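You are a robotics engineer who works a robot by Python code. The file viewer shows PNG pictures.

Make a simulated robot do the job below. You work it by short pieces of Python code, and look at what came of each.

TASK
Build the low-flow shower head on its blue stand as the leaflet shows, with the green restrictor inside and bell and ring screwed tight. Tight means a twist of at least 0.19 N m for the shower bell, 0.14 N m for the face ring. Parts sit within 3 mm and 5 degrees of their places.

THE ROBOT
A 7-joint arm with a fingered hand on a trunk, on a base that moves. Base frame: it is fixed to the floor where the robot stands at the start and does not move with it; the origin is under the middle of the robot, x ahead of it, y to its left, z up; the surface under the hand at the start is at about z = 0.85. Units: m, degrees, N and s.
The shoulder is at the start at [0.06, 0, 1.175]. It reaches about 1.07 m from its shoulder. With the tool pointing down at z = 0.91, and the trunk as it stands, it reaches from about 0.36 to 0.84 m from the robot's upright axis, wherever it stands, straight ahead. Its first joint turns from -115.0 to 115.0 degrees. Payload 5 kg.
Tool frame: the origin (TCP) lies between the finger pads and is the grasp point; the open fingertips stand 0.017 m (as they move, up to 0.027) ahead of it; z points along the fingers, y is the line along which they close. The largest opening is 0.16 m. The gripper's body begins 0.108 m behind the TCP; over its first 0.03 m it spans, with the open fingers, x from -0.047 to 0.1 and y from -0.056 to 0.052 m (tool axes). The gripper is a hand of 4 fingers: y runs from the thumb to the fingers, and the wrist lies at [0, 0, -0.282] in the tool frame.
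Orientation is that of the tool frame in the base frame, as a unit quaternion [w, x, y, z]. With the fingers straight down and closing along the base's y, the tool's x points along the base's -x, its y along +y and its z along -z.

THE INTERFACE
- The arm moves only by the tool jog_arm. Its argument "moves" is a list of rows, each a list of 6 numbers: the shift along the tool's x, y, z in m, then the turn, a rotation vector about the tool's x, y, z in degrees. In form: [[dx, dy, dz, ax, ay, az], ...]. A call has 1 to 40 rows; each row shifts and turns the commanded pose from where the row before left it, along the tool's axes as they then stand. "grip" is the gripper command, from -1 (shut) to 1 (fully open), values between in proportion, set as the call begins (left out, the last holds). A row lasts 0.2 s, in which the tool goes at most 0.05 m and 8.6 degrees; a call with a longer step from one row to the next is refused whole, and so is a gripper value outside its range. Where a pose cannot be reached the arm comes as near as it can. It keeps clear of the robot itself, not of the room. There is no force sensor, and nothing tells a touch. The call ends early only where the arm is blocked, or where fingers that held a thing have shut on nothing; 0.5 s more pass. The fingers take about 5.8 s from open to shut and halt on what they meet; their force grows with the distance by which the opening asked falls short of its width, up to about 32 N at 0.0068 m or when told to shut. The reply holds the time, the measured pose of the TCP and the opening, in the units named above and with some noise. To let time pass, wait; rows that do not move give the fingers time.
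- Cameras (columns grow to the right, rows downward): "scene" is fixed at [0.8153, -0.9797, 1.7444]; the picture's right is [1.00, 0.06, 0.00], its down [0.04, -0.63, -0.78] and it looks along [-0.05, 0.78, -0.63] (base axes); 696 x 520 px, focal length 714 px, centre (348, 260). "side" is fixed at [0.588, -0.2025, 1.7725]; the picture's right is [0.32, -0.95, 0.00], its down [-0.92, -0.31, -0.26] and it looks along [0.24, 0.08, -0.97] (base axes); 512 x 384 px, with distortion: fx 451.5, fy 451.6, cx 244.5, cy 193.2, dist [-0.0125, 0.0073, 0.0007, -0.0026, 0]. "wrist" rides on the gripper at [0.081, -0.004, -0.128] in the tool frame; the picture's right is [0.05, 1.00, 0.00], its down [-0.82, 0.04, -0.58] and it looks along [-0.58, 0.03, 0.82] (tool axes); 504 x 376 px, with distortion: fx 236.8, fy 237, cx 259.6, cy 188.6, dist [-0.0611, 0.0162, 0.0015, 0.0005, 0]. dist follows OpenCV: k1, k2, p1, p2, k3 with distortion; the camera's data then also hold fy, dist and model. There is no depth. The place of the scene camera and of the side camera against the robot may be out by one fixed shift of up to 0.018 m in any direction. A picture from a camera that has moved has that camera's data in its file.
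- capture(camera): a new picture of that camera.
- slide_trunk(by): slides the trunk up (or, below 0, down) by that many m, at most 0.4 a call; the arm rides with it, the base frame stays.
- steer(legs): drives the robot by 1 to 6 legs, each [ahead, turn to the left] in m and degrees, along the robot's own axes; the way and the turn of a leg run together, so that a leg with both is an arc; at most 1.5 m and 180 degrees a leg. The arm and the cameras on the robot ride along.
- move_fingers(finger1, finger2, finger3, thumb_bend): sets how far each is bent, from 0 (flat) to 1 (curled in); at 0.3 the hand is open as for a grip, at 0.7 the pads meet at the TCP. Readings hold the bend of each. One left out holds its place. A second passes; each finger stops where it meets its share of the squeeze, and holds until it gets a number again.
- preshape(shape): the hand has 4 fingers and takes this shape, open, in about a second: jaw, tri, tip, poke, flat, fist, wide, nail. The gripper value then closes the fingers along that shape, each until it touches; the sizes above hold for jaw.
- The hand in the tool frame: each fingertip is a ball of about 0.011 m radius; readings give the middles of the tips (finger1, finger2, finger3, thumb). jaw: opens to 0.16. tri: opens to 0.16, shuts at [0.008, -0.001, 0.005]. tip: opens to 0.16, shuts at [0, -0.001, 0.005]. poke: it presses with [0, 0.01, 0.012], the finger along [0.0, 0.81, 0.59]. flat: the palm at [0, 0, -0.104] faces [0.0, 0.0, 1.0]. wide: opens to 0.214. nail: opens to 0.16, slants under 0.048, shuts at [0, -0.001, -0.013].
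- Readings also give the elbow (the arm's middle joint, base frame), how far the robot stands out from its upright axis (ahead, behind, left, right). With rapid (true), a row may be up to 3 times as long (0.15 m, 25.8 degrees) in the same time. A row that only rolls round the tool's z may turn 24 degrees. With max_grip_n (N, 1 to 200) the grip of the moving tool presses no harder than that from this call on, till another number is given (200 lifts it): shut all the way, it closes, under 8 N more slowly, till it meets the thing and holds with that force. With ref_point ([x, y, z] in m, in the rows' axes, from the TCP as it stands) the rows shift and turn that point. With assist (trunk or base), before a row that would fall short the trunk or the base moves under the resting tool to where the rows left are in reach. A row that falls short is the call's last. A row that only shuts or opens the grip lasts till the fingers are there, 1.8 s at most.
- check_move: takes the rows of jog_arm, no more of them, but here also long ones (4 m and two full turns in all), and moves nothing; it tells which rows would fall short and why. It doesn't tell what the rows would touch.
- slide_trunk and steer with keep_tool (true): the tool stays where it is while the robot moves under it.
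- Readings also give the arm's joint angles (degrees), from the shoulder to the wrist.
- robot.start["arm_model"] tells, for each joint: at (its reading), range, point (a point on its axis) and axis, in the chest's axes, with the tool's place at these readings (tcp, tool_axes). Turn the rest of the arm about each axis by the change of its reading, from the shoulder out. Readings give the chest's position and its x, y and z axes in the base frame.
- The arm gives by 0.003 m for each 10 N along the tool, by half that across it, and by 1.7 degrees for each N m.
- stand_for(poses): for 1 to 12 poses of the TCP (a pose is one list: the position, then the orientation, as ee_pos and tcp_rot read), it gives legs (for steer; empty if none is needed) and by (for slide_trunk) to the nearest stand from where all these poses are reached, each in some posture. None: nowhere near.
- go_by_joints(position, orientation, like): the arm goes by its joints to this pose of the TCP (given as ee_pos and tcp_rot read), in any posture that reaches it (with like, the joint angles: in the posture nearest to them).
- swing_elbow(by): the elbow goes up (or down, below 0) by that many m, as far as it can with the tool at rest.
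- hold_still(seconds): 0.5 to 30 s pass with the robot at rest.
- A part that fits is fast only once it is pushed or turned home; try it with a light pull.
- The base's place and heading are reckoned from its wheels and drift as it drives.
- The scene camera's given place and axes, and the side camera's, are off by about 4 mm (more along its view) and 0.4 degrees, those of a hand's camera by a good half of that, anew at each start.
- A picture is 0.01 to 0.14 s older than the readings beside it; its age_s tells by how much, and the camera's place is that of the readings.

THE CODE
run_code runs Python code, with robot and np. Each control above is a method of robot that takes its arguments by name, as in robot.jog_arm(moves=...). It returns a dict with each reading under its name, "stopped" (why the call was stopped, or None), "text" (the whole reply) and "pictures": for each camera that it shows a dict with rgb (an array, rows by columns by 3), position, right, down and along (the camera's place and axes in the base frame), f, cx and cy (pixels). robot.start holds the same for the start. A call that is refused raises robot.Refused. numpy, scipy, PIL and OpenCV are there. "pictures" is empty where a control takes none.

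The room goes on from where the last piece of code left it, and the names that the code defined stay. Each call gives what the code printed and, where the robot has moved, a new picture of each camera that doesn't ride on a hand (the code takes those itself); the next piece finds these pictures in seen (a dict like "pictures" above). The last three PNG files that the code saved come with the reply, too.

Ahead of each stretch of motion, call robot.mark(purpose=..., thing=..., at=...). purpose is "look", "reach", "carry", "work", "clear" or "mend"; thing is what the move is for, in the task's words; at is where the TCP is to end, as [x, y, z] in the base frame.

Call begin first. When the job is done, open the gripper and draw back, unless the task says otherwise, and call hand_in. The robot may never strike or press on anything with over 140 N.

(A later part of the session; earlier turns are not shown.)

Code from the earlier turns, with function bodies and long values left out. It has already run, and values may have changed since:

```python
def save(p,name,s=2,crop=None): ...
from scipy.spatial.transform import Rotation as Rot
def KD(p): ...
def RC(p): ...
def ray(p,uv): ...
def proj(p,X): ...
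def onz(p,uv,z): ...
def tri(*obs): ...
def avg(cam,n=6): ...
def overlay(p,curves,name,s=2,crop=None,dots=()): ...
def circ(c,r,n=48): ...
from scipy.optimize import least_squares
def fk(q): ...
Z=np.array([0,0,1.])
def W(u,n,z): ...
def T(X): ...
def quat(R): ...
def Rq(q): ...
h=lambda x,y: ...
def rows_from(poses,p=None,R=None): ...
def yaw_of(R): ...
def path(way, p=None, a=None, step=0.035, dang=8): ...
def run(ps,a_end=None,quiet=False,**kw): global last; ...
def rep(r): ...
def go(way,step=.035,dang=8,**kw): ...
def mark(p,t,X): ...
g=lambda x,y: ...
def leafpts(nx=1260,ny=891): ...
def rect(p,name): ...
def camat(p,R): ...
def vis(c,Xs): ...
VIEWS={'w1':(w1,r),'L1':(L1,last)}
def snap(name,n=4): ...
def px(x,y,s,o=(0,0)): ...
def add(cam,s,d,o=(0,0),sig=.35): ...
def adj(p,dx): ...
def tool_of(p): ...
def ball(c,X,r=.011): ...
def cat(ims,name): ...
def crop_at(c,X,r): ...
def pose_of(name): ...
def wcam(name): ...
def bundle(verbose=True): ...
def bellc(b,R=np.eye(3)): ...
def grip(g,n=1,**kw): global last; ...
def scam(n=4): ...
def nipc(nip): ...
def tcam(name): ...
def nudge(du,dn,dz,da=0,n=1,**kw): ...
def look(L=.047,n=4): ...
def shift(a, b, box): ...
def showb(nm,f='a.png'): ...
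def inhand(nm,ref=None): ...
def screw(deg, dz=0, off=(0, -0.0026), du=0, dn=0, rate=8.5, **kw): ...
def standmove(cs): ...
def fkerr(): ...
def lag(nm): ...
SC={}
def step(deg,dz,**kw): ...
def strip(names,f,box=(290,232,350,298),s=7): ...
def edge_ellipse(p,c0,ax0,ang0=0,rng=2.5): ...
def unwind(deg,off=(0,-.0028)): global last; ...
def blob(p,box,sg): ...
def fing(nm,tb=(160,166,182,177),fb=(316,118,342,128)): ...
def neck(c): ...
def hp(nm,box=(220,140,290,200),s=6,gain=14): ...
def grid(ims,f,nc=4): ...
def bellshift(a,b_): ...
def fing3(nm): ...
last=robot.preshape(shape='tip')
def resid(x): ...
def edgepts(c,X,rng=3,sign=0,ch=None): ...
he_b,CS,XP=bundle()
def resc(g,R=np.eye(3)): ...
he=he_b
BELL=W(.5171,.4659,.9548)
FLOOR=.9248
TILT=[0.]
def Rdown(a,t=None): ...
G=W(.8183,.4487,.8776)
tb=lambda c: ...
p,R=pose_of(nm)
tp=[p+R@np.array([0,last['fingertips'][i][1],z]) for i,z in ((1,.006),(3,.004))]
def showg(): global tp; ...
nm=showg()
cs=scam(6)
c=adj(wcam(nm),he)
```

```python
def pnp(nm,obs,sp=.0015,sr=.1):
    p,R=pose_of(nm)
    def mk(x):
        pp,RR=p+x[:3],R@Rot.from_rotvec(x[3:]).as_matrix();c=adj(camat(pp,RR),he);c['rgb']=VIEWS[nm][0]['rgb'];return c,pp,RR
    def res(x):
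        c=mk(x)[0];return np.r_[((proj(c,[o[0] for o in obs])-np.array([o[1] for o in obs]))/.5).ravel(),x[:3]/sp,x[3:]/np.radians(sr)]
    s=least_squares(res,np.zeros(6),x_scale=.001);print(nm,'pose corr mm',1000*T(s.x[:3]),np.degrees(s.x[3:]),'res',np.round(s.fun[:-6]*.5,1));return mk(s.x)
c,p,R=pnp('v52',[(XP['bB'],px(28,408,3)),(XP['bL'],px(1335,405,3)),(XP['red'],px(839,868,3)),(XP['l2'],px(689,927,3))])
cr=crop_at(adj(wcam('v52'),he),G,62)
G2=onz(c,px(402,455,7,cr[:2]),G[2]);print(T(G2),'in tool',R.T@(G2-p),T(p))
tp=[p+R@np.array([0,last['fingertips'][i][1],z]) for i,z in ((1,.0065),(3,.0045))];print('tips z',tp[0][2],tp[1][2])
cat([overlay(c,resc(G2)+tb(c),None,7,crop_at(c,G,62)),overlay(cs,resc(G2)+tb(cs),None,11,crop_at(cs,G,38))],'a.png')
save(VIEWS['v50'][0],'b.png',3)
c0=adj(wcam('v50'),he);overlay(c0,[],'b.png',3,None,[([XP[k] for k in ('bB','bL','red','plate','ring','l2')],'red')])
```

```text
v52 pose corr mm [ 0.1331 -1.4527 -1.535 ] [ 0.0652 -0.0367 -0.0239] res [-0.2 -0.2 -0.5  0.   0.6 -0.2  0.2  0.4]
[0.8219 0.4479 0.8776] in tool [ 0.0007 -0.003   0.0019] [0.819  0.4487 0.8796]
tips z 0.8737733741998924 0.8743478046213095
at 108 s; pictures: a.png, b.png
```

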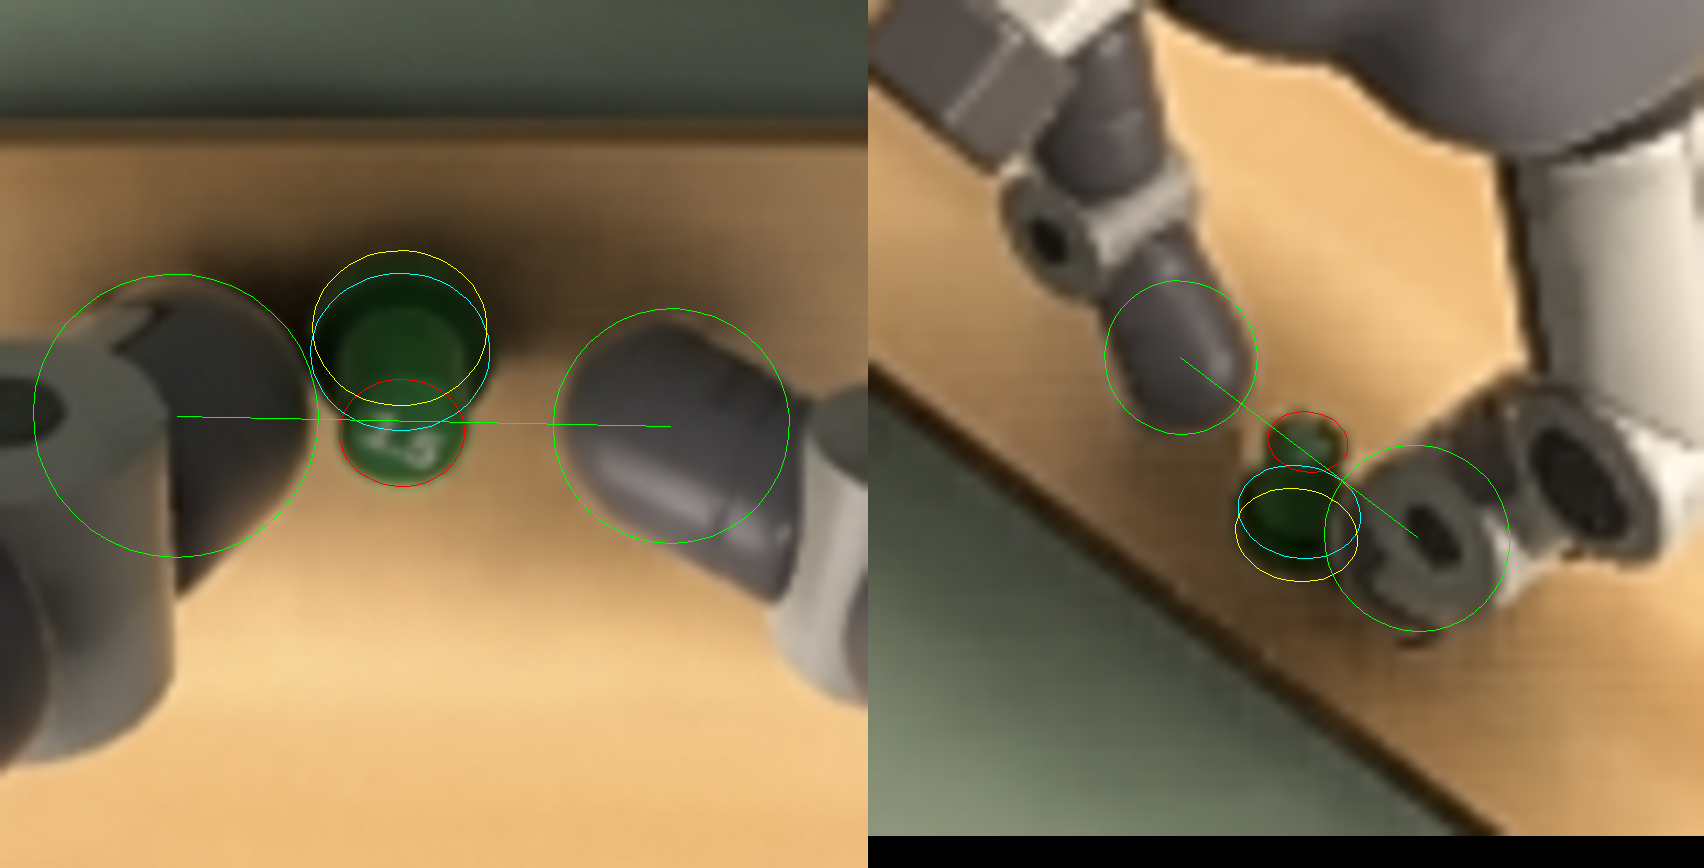

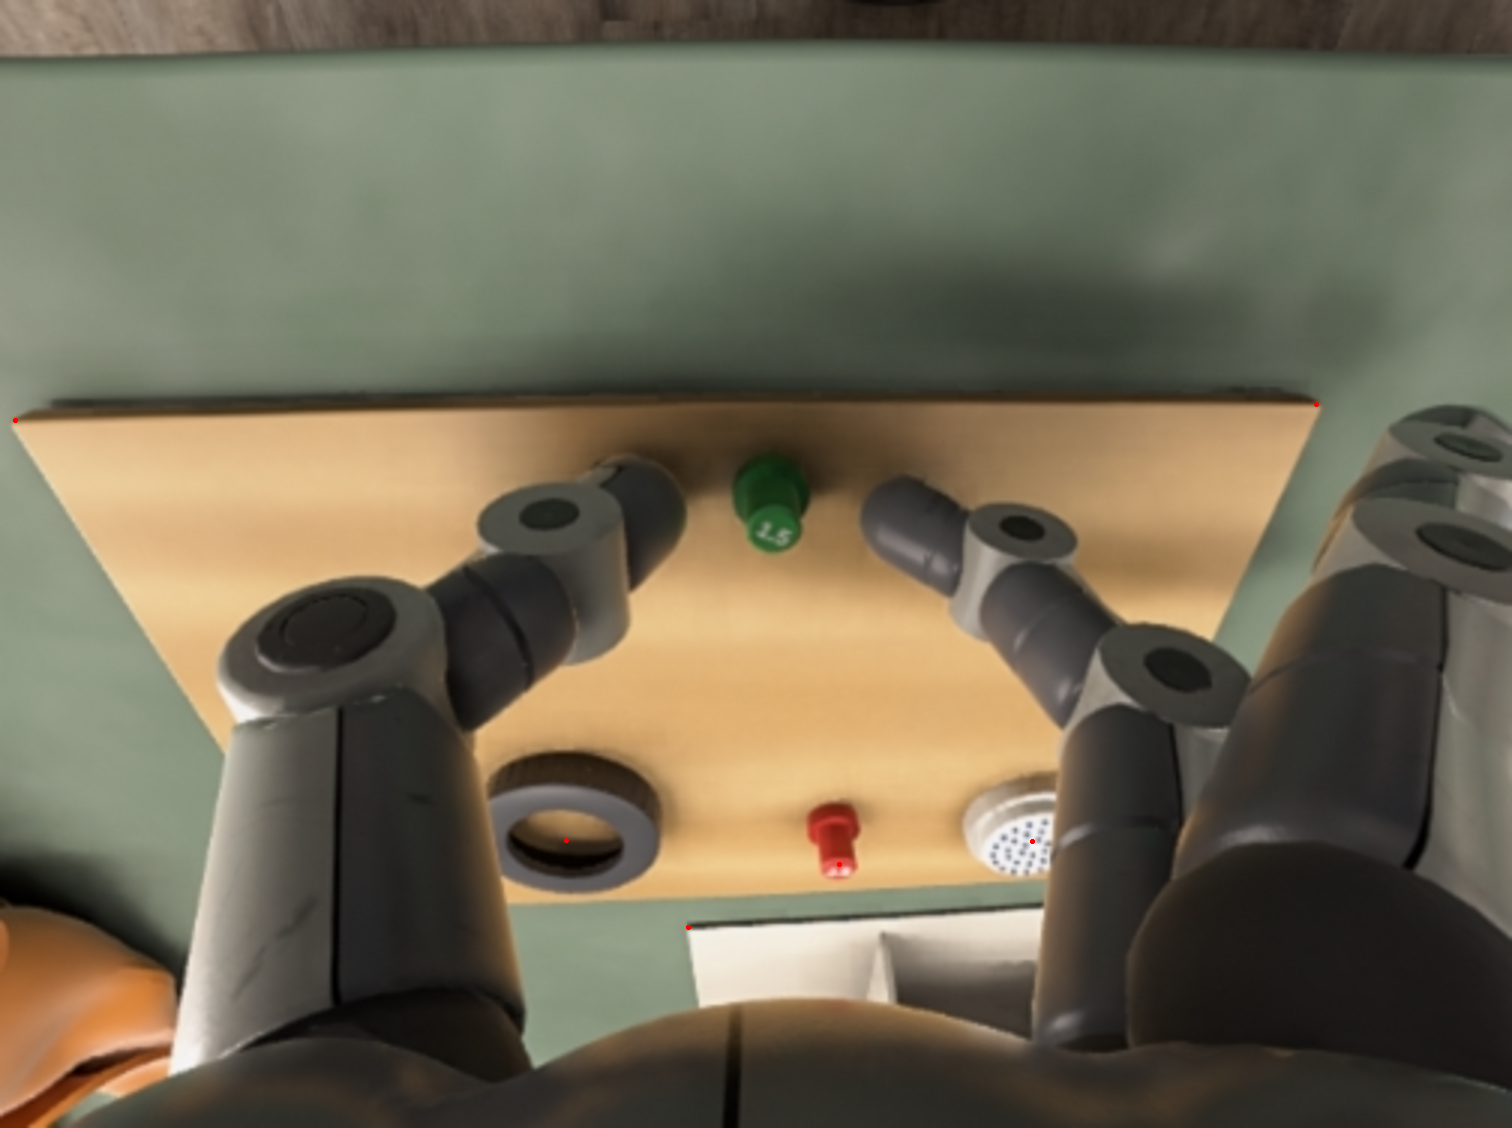

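```python
G=G2
nudge(2.3,-.5,.3)
grip(-1,1,max_grip_n=5)
nm=showg()
```

```text
t 108.2 T [0.8207 0.4478 0.8816] err mm [-0.  -2.   0.8] rot err [-0.09  0.13  0.08] w 0.0214 bend [0.01, 0.64, 0.03, 0.65] q [18.3, 28.5, -10.2, 125.6, 5.8, 32.2, -132.4]
t 109.5 T [0.8206 0.4479 0.8814] err mm [-0.1 -1.9  0.6] rot err [-0.09  0.13  0.08] w 0.0057 bend [0.1, 0.68, 0.11, 0.69] q [18.3, 28.5, -10.2, 125.6, 5.8, 32.2, -132.4]
None [[0.0296, 0.1148, -0.0073], [0.0008, 0.0146, 0.0067], [-0.0302, 0.1144, -0.0055], [0.0002, -0.0165, 0.0043]]
v53 tcp [0.8202 0.4481 0.8814] err [-0.5 -1.8  0.6] [-0.04  0.17  0.04] mouth-nip [305.2 -17.9 -82.6] [[0.0296, 0.1148, -0.0073], [0.0008, 0.0146, 0.0067], [-0.0302, 0.1144, -0.0055], [0.0002, -0.0165, 0.0043]]
G in tool [ 0.0001 -0.0018  0.0037]
tips z 0.8758374802094172 0.8768901846124083
at 109 s; pictures: scene, side, a.png
```

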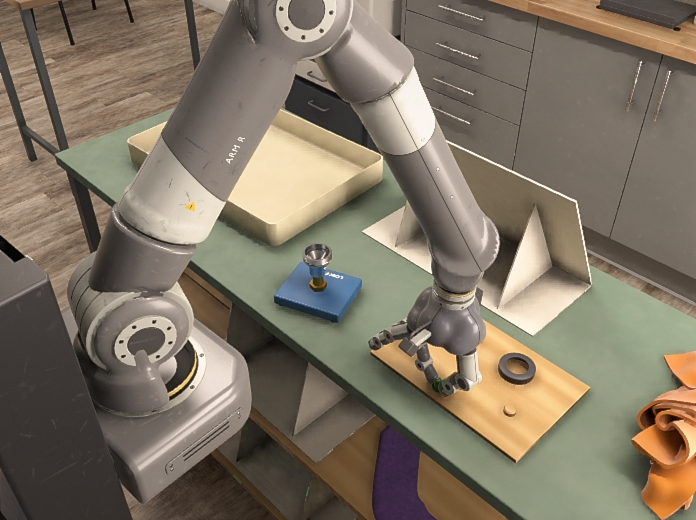

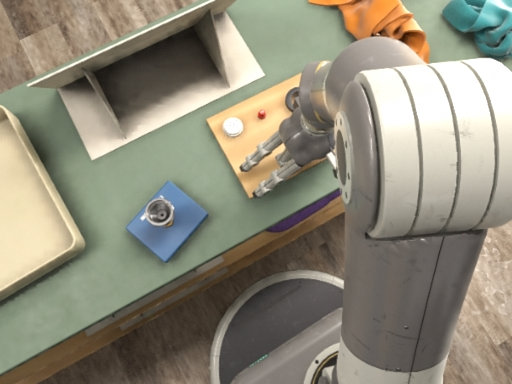

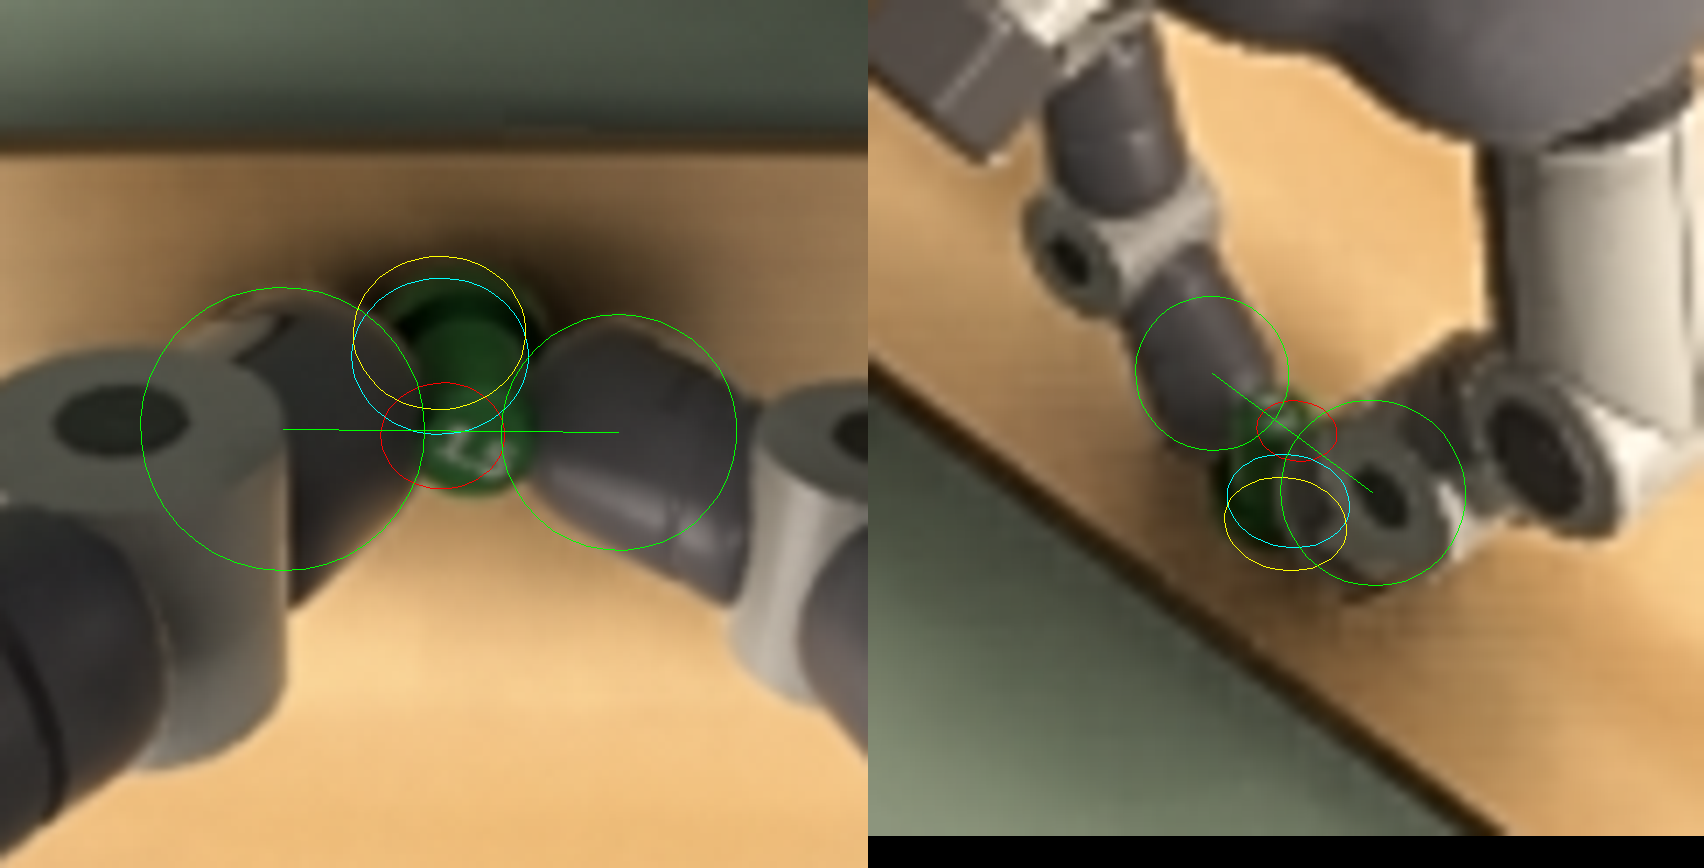

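```python
mark('carry','green restrictor',W(.5171,.4659,.975))
nudge(0,0,32,n=4)
nm=look();c=tcam(nm);p,R=pose_of(nm);cs=scam()
def bright(c,g=.55):
    d=dict(c);d['rgb']=255*(np.clip(c['rgb'],0,255)/255)**g;return d
gt=np.array([0,.0012,.003])
Rl=R.T   # world-vertical frame in tool axes
cat([overlay(bright(c),resc(gt,Rl),None,14,crop_at(c,gt+[0,0,.008],30)),overlay(bright(cs),resc(p+R@gt),None,21,crop_at(cs,p+R@gt,20))],'a.png')
overlay(bright(c),[],'b.png',14,crop_at(c,gt+[0,0,.008],30))
```

```text
t 110.8 T [0.8197 0.4497 0.9128] err mm [-1.  -0.1 -0. ] rot err [-0.09  0.13  0.08] w 0.0056 bend [0.22, 0.68, 0.22, 0.69] q [17.2, 24.4, -11.4, 125.3, 2.4, 37.1, -131.8]
v54 tcp [0.8202 0.45   0.9125] err [-0.5  0.1 -0.3] [-0.04  0.13  0.16] mouth-nip [305.3 -16.  -51.5] [[0.0296, 0.0987, 0.0014], [0.0008, 0.0146, 0.0067], [-0.0294, 0.1015, 0.0018], [0.0002, -0.0165, 0.0043]]
at 111 s; pictures: scene, side, a.png, b.png
```

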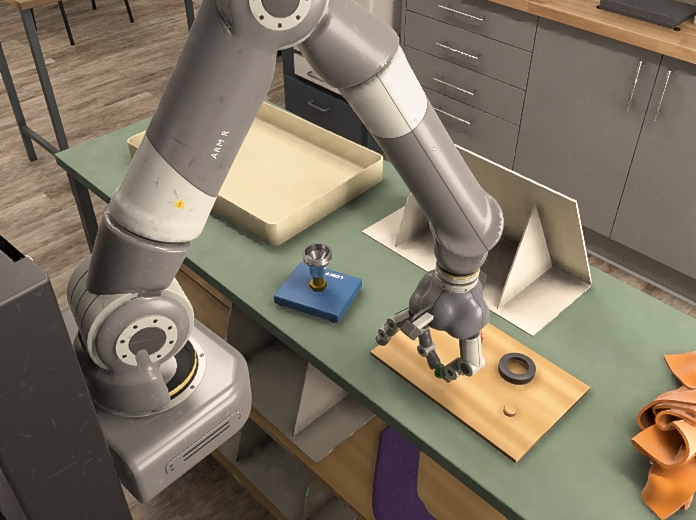

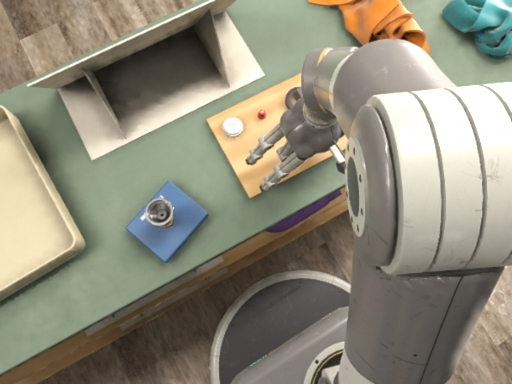

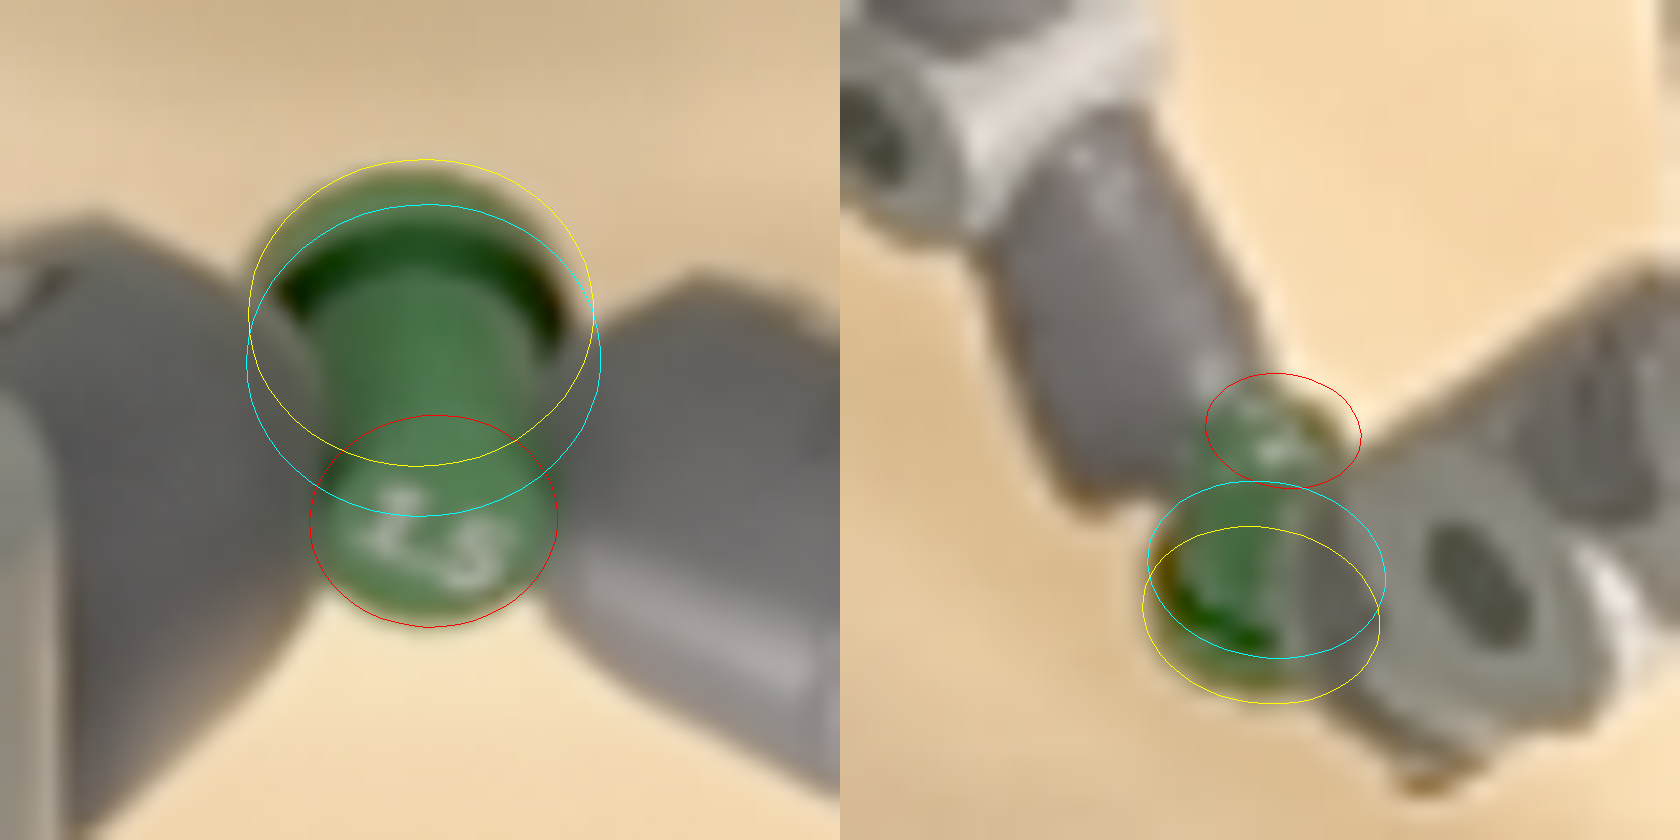

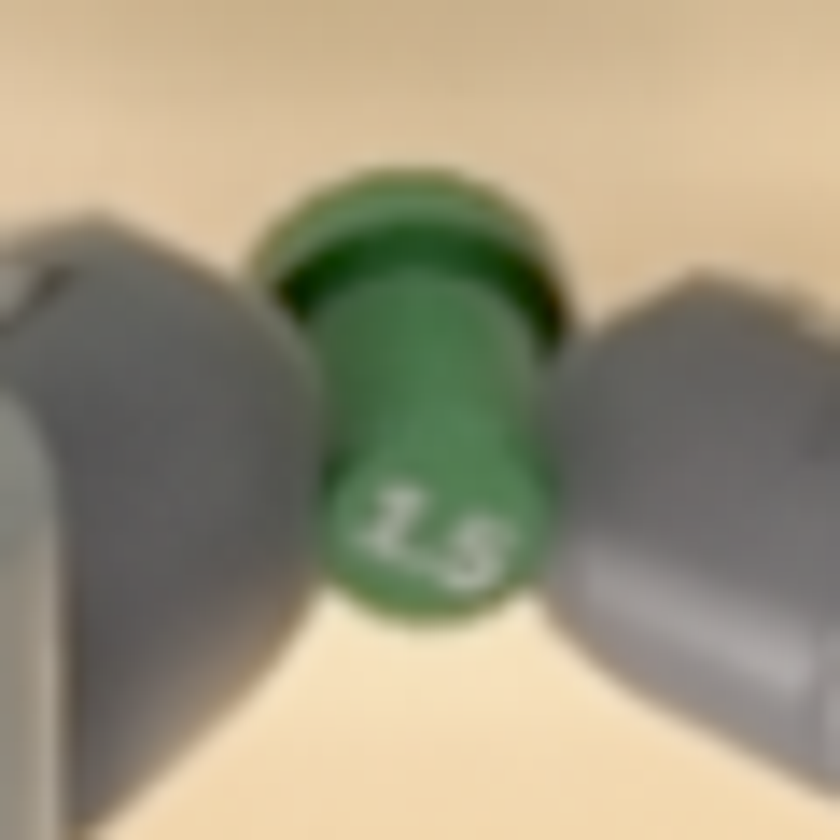

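```python
gb=np.array([-.0002,-.0001,.023])   # flange bottom centre in tool frame
TILT[0]=-3.4
def over(zb,a=262): return W(*T(BELL)[:2],zb)-Rdown(a)@gb
print(T(over(.9548)))
go([(W(.79,.452,.975),230,.022),(W(.60,.463,1.01),254,.032),(over(.972),262,.018)])
def showr(f='a.png'):
    nm=look();p,R=pose_of(nm);c=adj(wcam(nm),he);cs=scam()
    uv=proj(c,W(*T(BELL)[:2],FLOOR))[0];bx=(int(uv[0])-5,int(uv[1])-5,int(uv[0])+6,int(uv[1])+6)
    ho=edge_ellipse(c,blob(c,bx,(2,2)),(3,2.8),0,1.8);H=onz(c,ho,FLOOR)
    print('flange-axis by reading',1000*T(p+R@gb-BELL),' by picture',1000*T(p+R@gb-H)[:2],ho-uv)
    print('  in hand',shift(VIEWS['v54'][0],VIEWS[nm][0],(251,163,271,183)))
    cu=[(circ(H,.0026),'yellow'),(circ(H+.03*Z,.0212),'lime'),(circ(H+.008*Z,.0093),'lime')]
    cat([overlay(bright(c,.7),cu+[(circ(p+R@gb,.0084),'red')],None,8,(205,95,315,205)),overlay(bright(cs,.7),[(circ(p+R@gb,.0084),'red'),(circ(BELL,.0212),'lime')],None,12.5,crop_at(cs,BELL+.01*Z,35))],f)
    return nm,1000*T(p+R@gb-H)
nm,e=showr()
```

```text
[0.5183 0.4665 0.9778]
t 114.6 T [0.5173 0.4648 0.9943] err mm [-1.  -1.7 -0.7] rot err [-0.09  0.   -0.05] w 0.0056 bend [0.22, 0.68, 0.22, 0.69] q [-9.5, 14.8, 4.0, 122.8, -10.1, 50.7, -123.9]
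v55 tcp [0.518  0.4644 0.9938] err [-0.2 -2.  -1.2] [-0.02  0.01 -0.03] mouth-nip [ 1.6 -1.3 29.7] [[0.0296, 0.0987, 0.0014], [0.0008, 0.0146, 0.0067], [-0.0294, 0.1015, 0.0018], [0.0002, -0.0165, 0.0043]]
flange-axis by reading [-0.2503 -2.0571 15.9962]  by picture [-0.134  -1.8078] [ 0.276  -0.1429]
  in hand [-0.27  0.67  0.78]
at 115 s; pictures: scene, side, a.png
```

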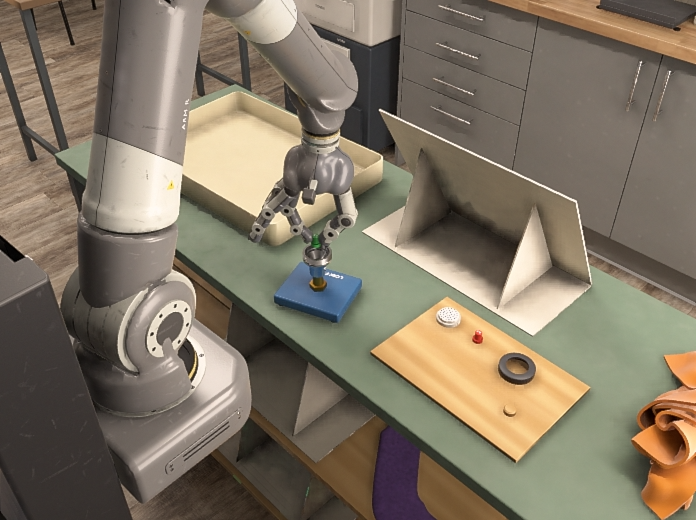

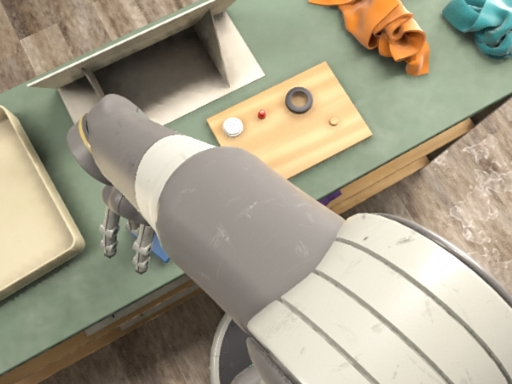

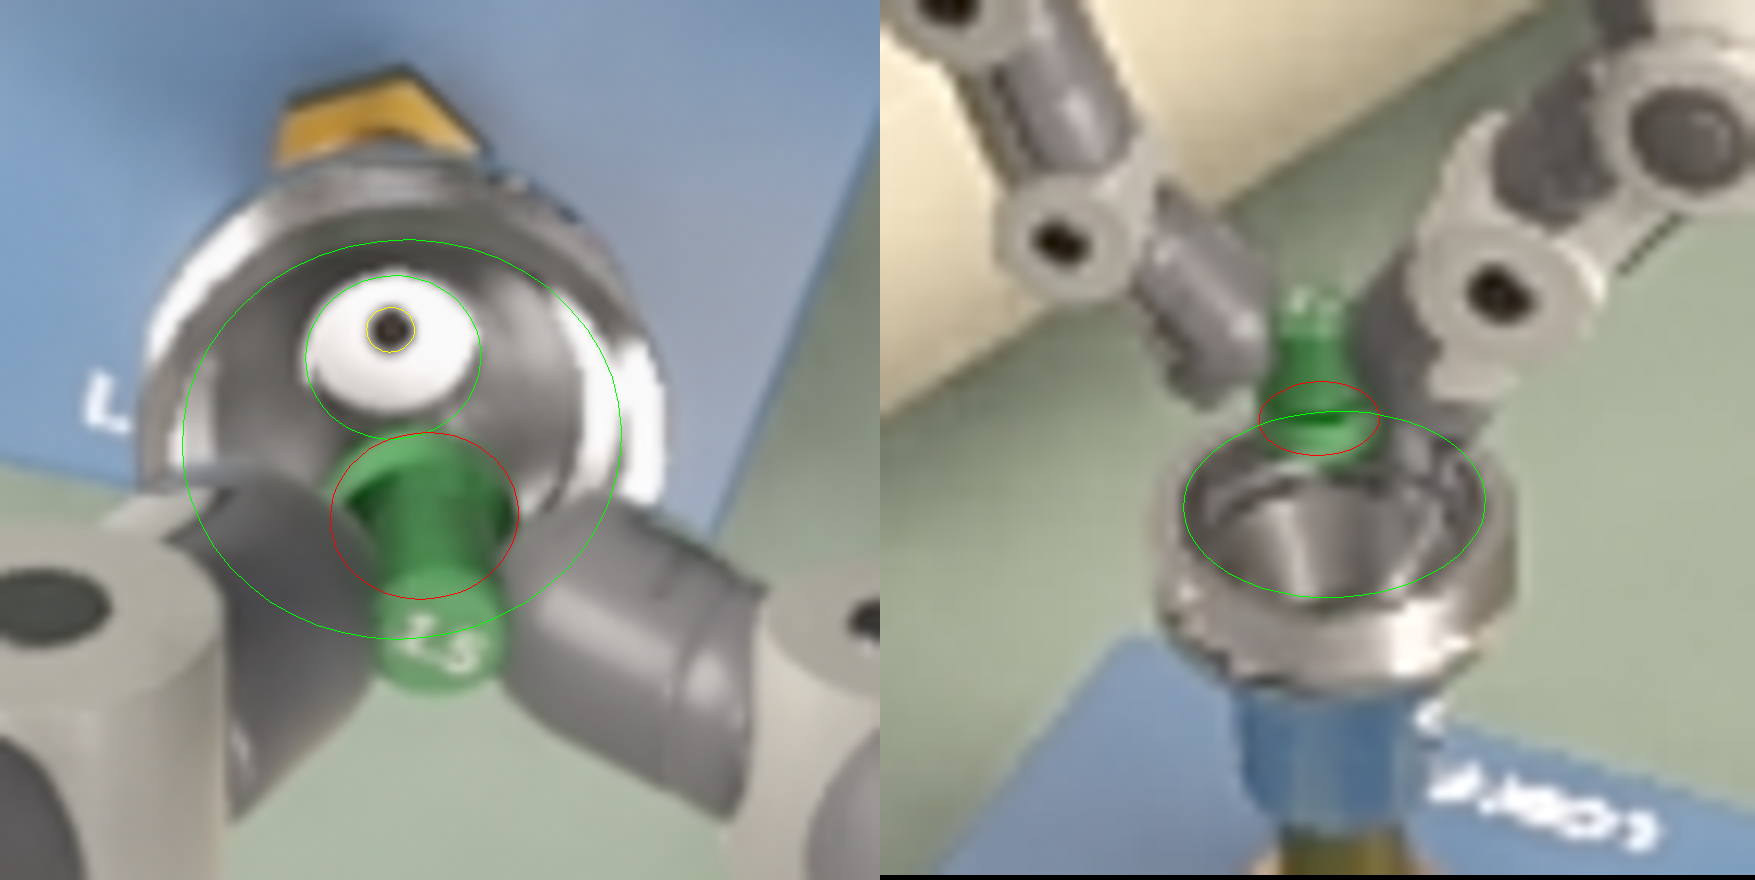

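```python
gb=np.array([-.0002,-.0005,.023])
nudge(-.2,1.6,-15.5,n=3)
nm,e=showr()
```

```text
t 115.5 T [0.5179 0.4689 0.9792] err mm [-0.2  0.8 -0.3] rot err [-0.17  0.09 -0.05] w 0.0056 bend [0.22, 0.68, 0.22, 0.69] q [-9.3, 16.8, 4.1, 122.7, -9.5, 48.5, -123.4]
v56 tcp [0.5183 0.4687 0.9794] err [ 0.2  0.7 -0.1] [-0.08  0.07 -0.07] mouth-nip [ 1.9  2.9 15.4] [[0.0296, 0.0987, 0.0014], [0.0008, 0.0146, 0.0067], [-0.0294, 0.1015, 0.0018], [0.0002, -0.0165, 0.0043]]
flange-axis by reading [0.3648 2.463  1.6168]  by picture [0.2009 2.0571] [-0.458   0.2639]
  in hand [-0.52  2.41  0.74]
at 116 s; pictures: scene, side, a.png
```

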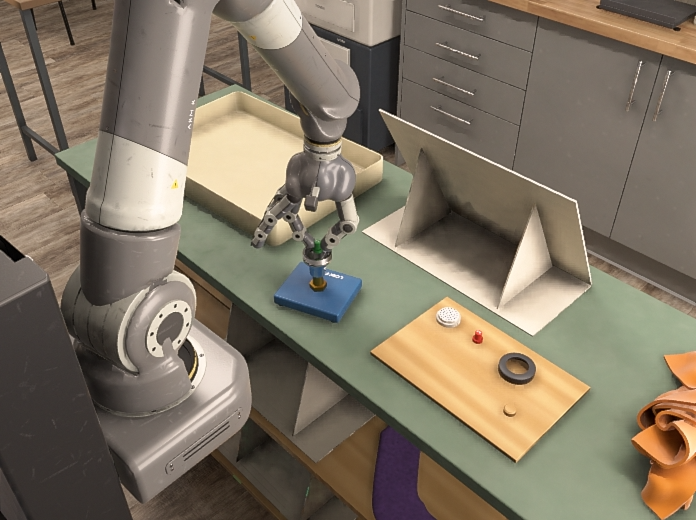

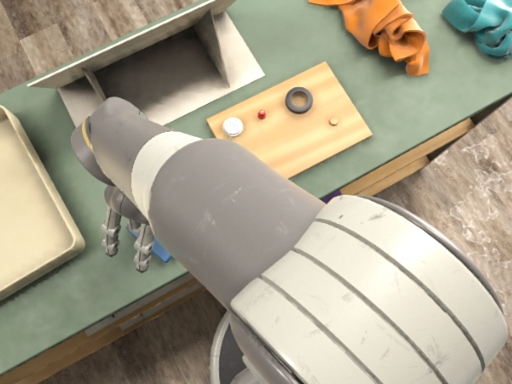

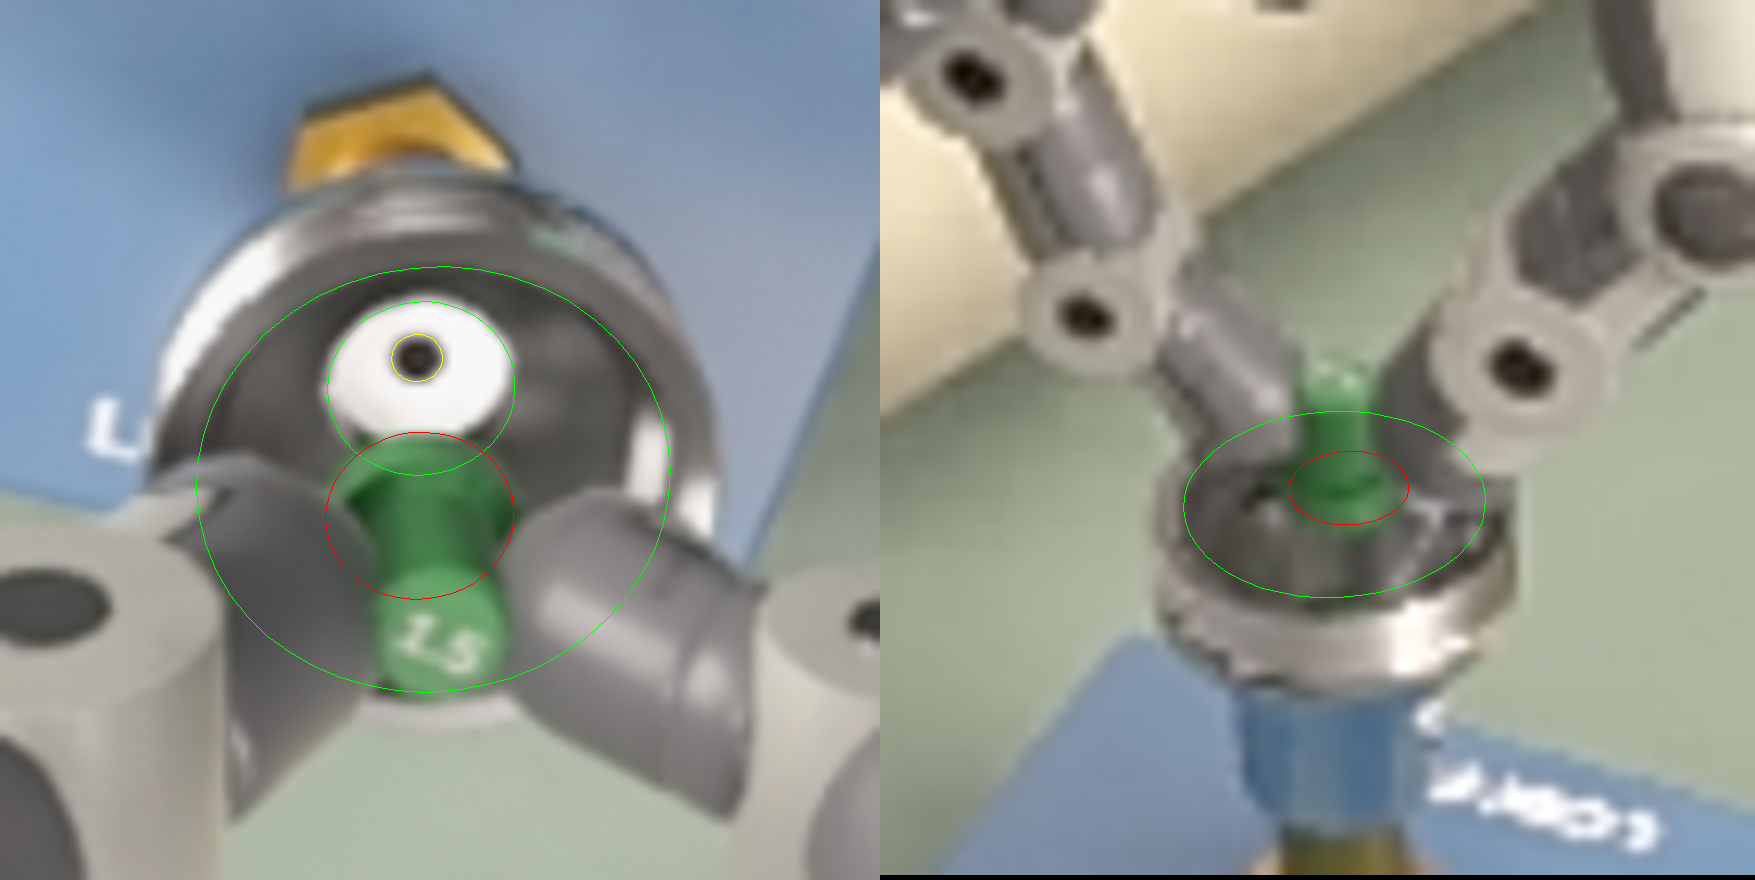

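```python
nudge(-.2,-1.7,-.8)
nm,e=showr()
```

```text
t 116.1 T [0.5176 0.4646 0.9793] err mm [-0.2 -1.8  0.6] rot err [-0.17  0.09 -0.05] w 0.0056 bend [0.22, 0.68, 0.22, 0.69] q [-9.4, 16.5, 4.1, 123.3, -9.4, 48.1, -123.2]
v57 tcp [0.518  0.4648 0.9792] err [ 0.1 -1.6  0.6] [-0.12  0.03 -0.07] mouth-nip [ 1.5 -1.  15.2] [[0.0296, 0.0987, 0.0014], [0.0008, 0.0146, 0.0067], [-0.0294, 0.1015, 0.0018], [0.0002, -0.0165, 0.0043]]
flange-axis by reading [ 0.008  -1.5072  1.43  ]  by picture [ 0.4802 -1.5769] [0.4068 0.3728]
  in hand [-1.18 -6.69  0.63]
at 116 s; pictures: scene, side, a.png
```

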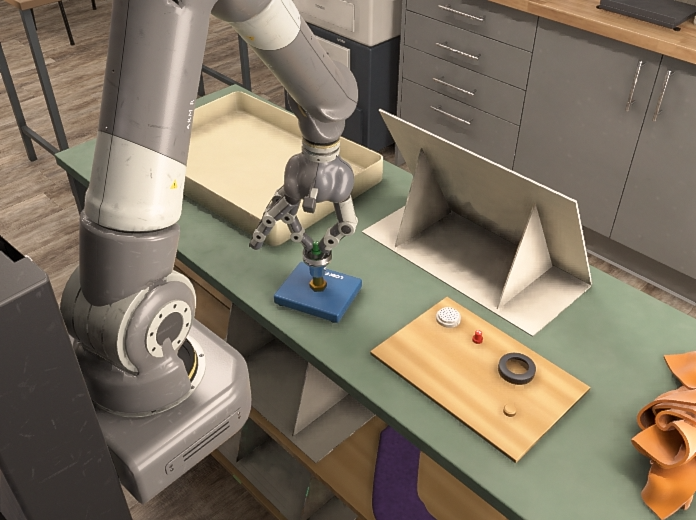

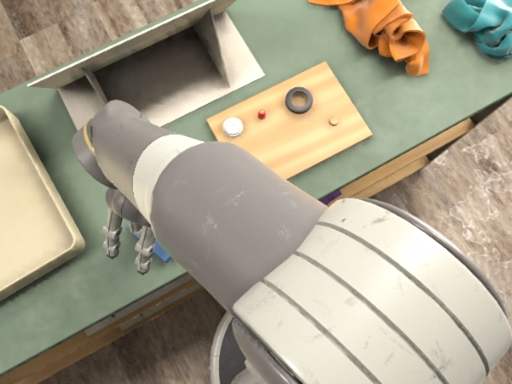

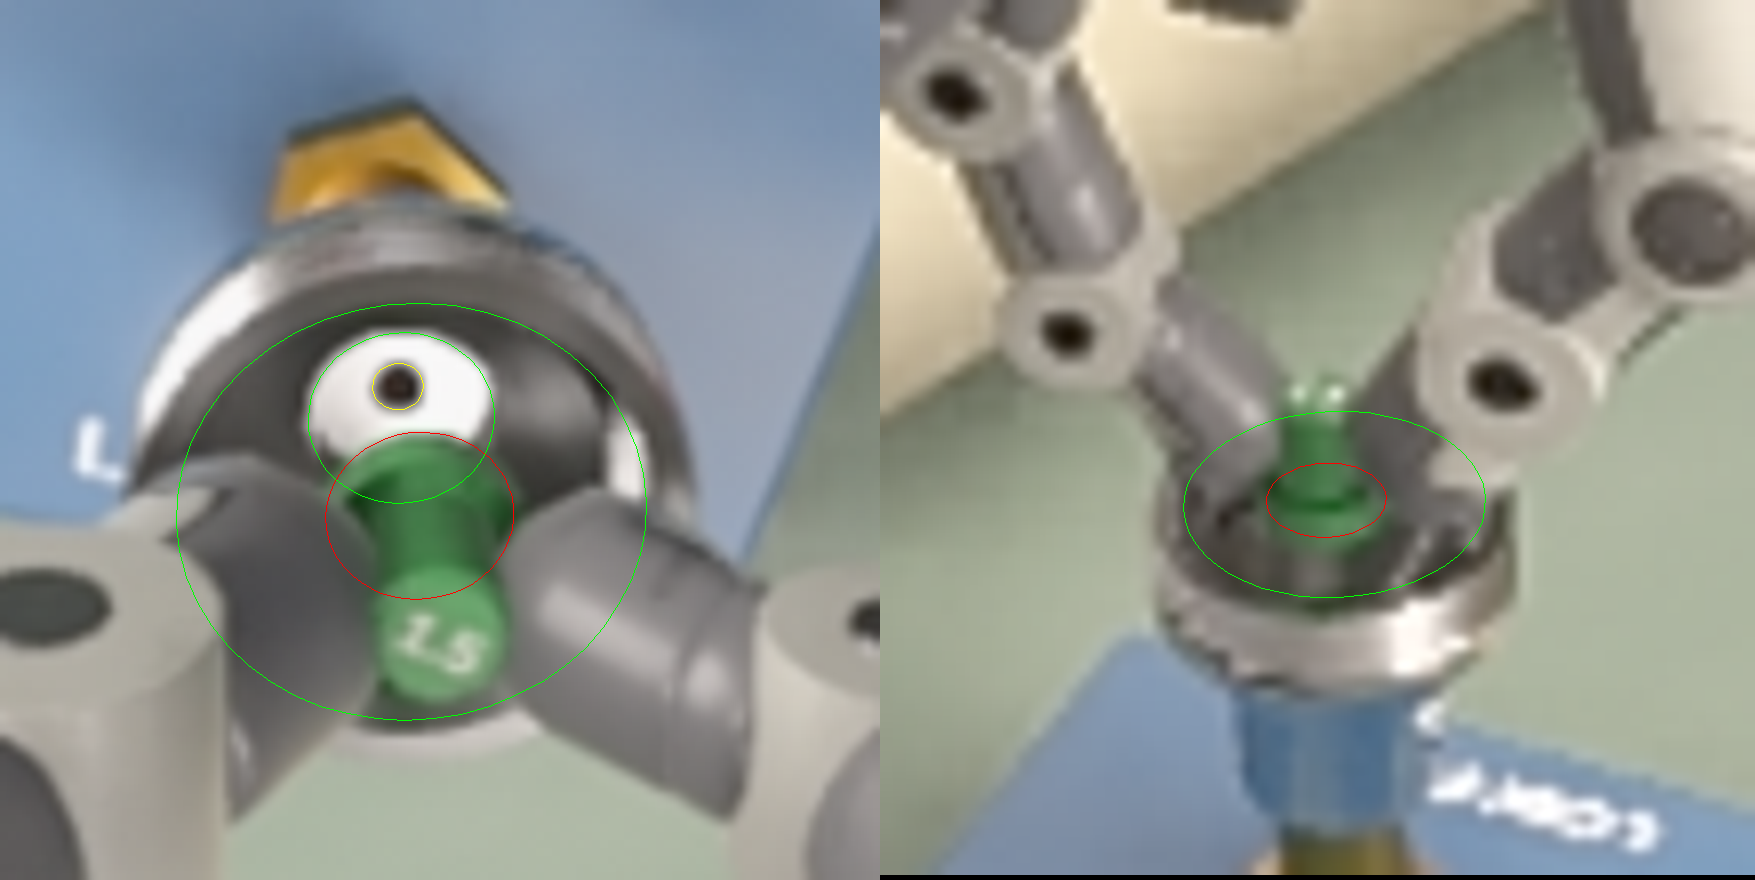

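```python
grip(-1,3,max_grip_n=2.5)
nm,e=showr()
```

```text
t 117.1 T [0.5176 0.4651 0.9794] err mm [-0.3 -1.3  0.7] rot err [-0.17  0.09 -0.05] w 0.004 bend [0.15, 0.68, 0.15, 0.69] q [-9.4, 16.5, 4.1, 123.3, -9.4, 48.1, -123.2]
None [[0.0298, 0.1103, -0.0029], [0.0008, 0.0146, 0.0067], [-0.0303, 0.1101, -0.0035], [0.0008, -0.0152, 0.0051]]
v58 tcp [0.5179 0.4653 0.9793] err [ 0.1 -1.1  0.7] [-0.13  0.03 -0.06] mouth-nip [ 1.5 -0.5 15.3] [[0.0298, 0.1103, -0.0029], [0.0008, 0.0146, 0.0067], [-0.0303, 0.1101, -0.0035], [0.0008, -0.0152, 0.0051]]
flange-axis by reading [-0.0446 -1.0096  1.5313]  by picture [ 0.3781 -1.1667] [0.2954 0.4203]
  in hand [-1.6  -7.13  0.64]
at 117 s; pictures: scene, side, a.png
```

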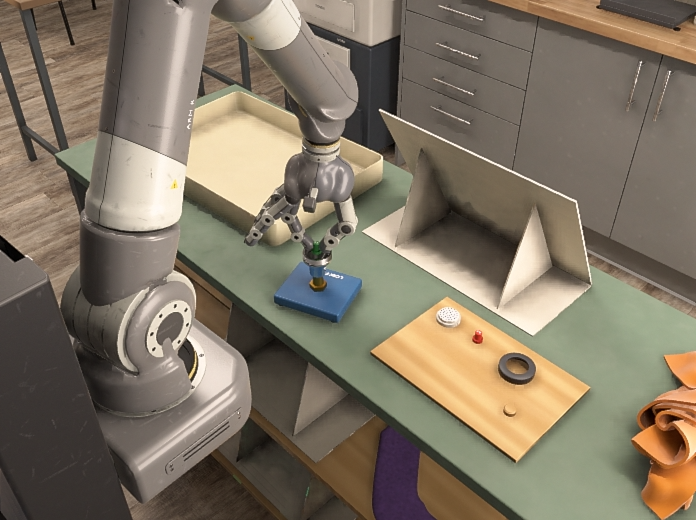

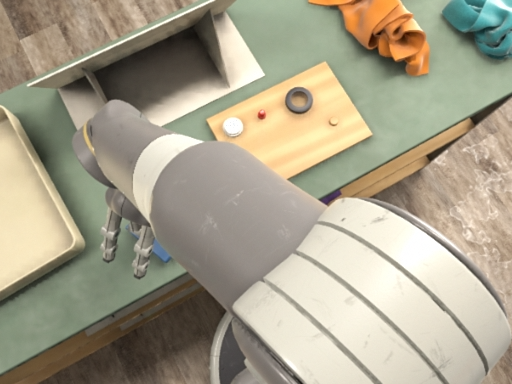

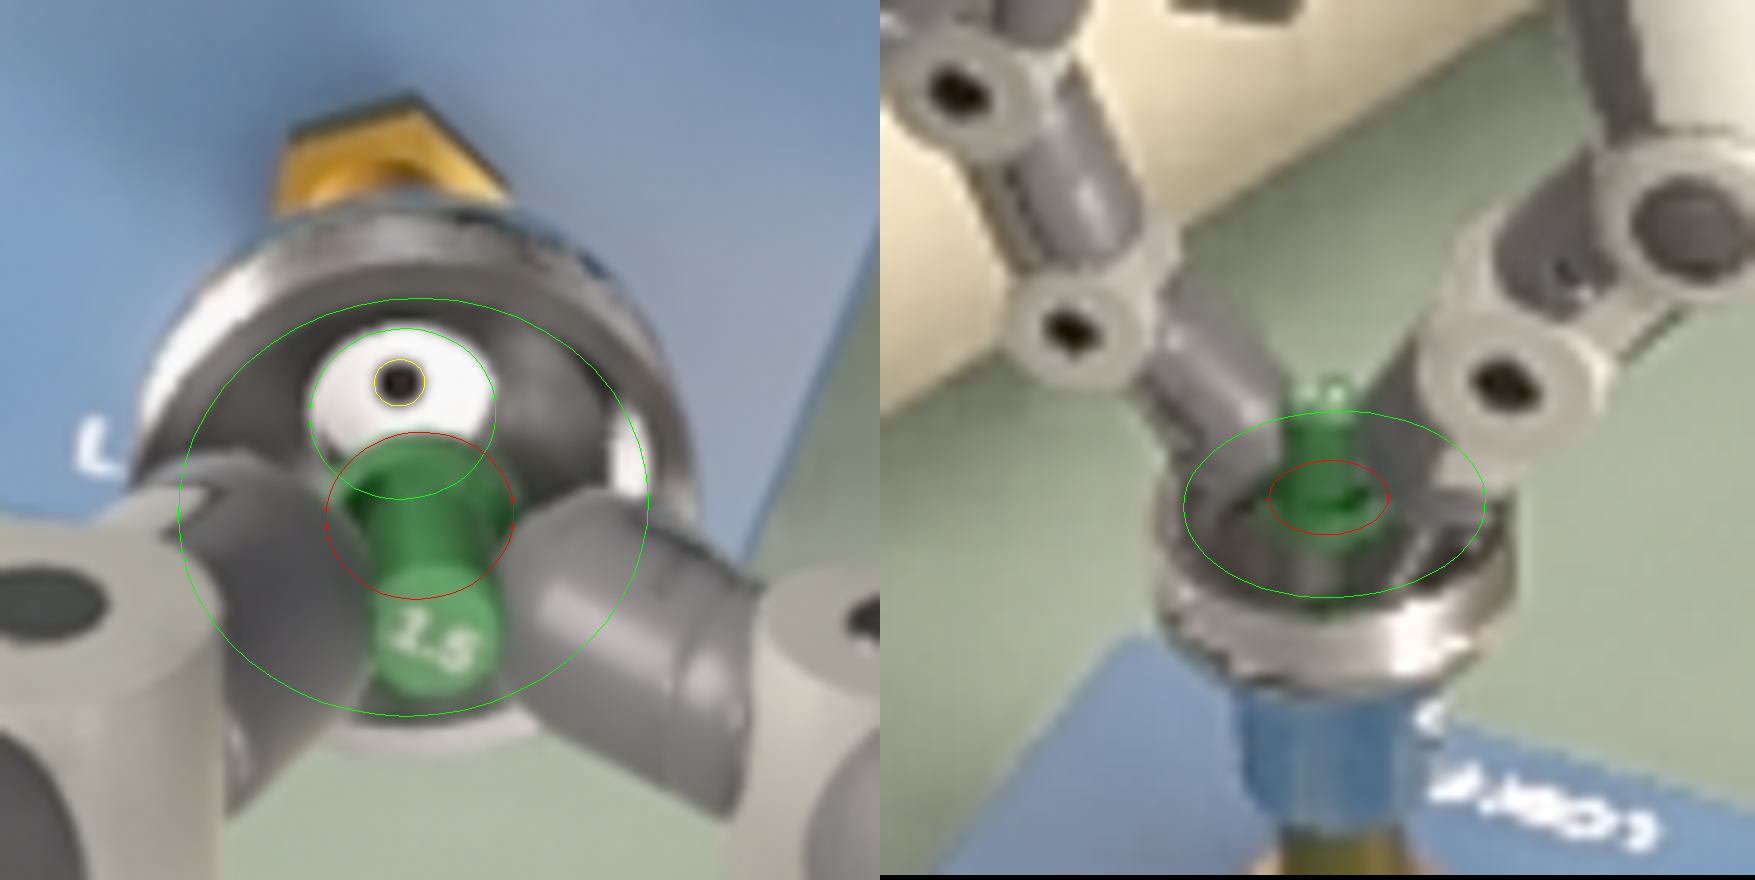

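```python
nudge(-.2,.3,0,n=4,grip=-.6)
nm=look();c=adj(wcam(nm),he);cs=scam()
GS=W(*T(BELL)[:2],FLOOR+.02)
cat([overlay(bright(c,.7),resc(GS),None,8,(205,95,315,205)),overlay(bright(cs,.7),resc(GS)[:1],None,12.5,crop_at(cs,BELL+.01*Z,35))],'a.png')
```

```text
t 118.9 T [0.5176 0.4652 0.9772] err mm [-0.1 -1.4 -1.5] rot err [-0.17  0.09 -0.05] w 0.0317 bend [0.02, 0.62, 0.03, 0.62] q [-9.4, 16.7, 4.1, 123.2, -9.4, 48.0, -123.2]
v59 tcp [0.5172 0.4659 0.9776] err [-0.4 -0.7 -1.1] [-0.11  0.03 -0.02] mouth-nip [ 0.8  0.2 13.6] [[0.0302, 0.1242, -0.0143], [-0.0003, 0.0274, 0.0061], [-0.0302, 0.1237, -0.0122], [-0.0003, -0.0286, 0.004]]
at 119 s; pictures: scene, side, a.png
```

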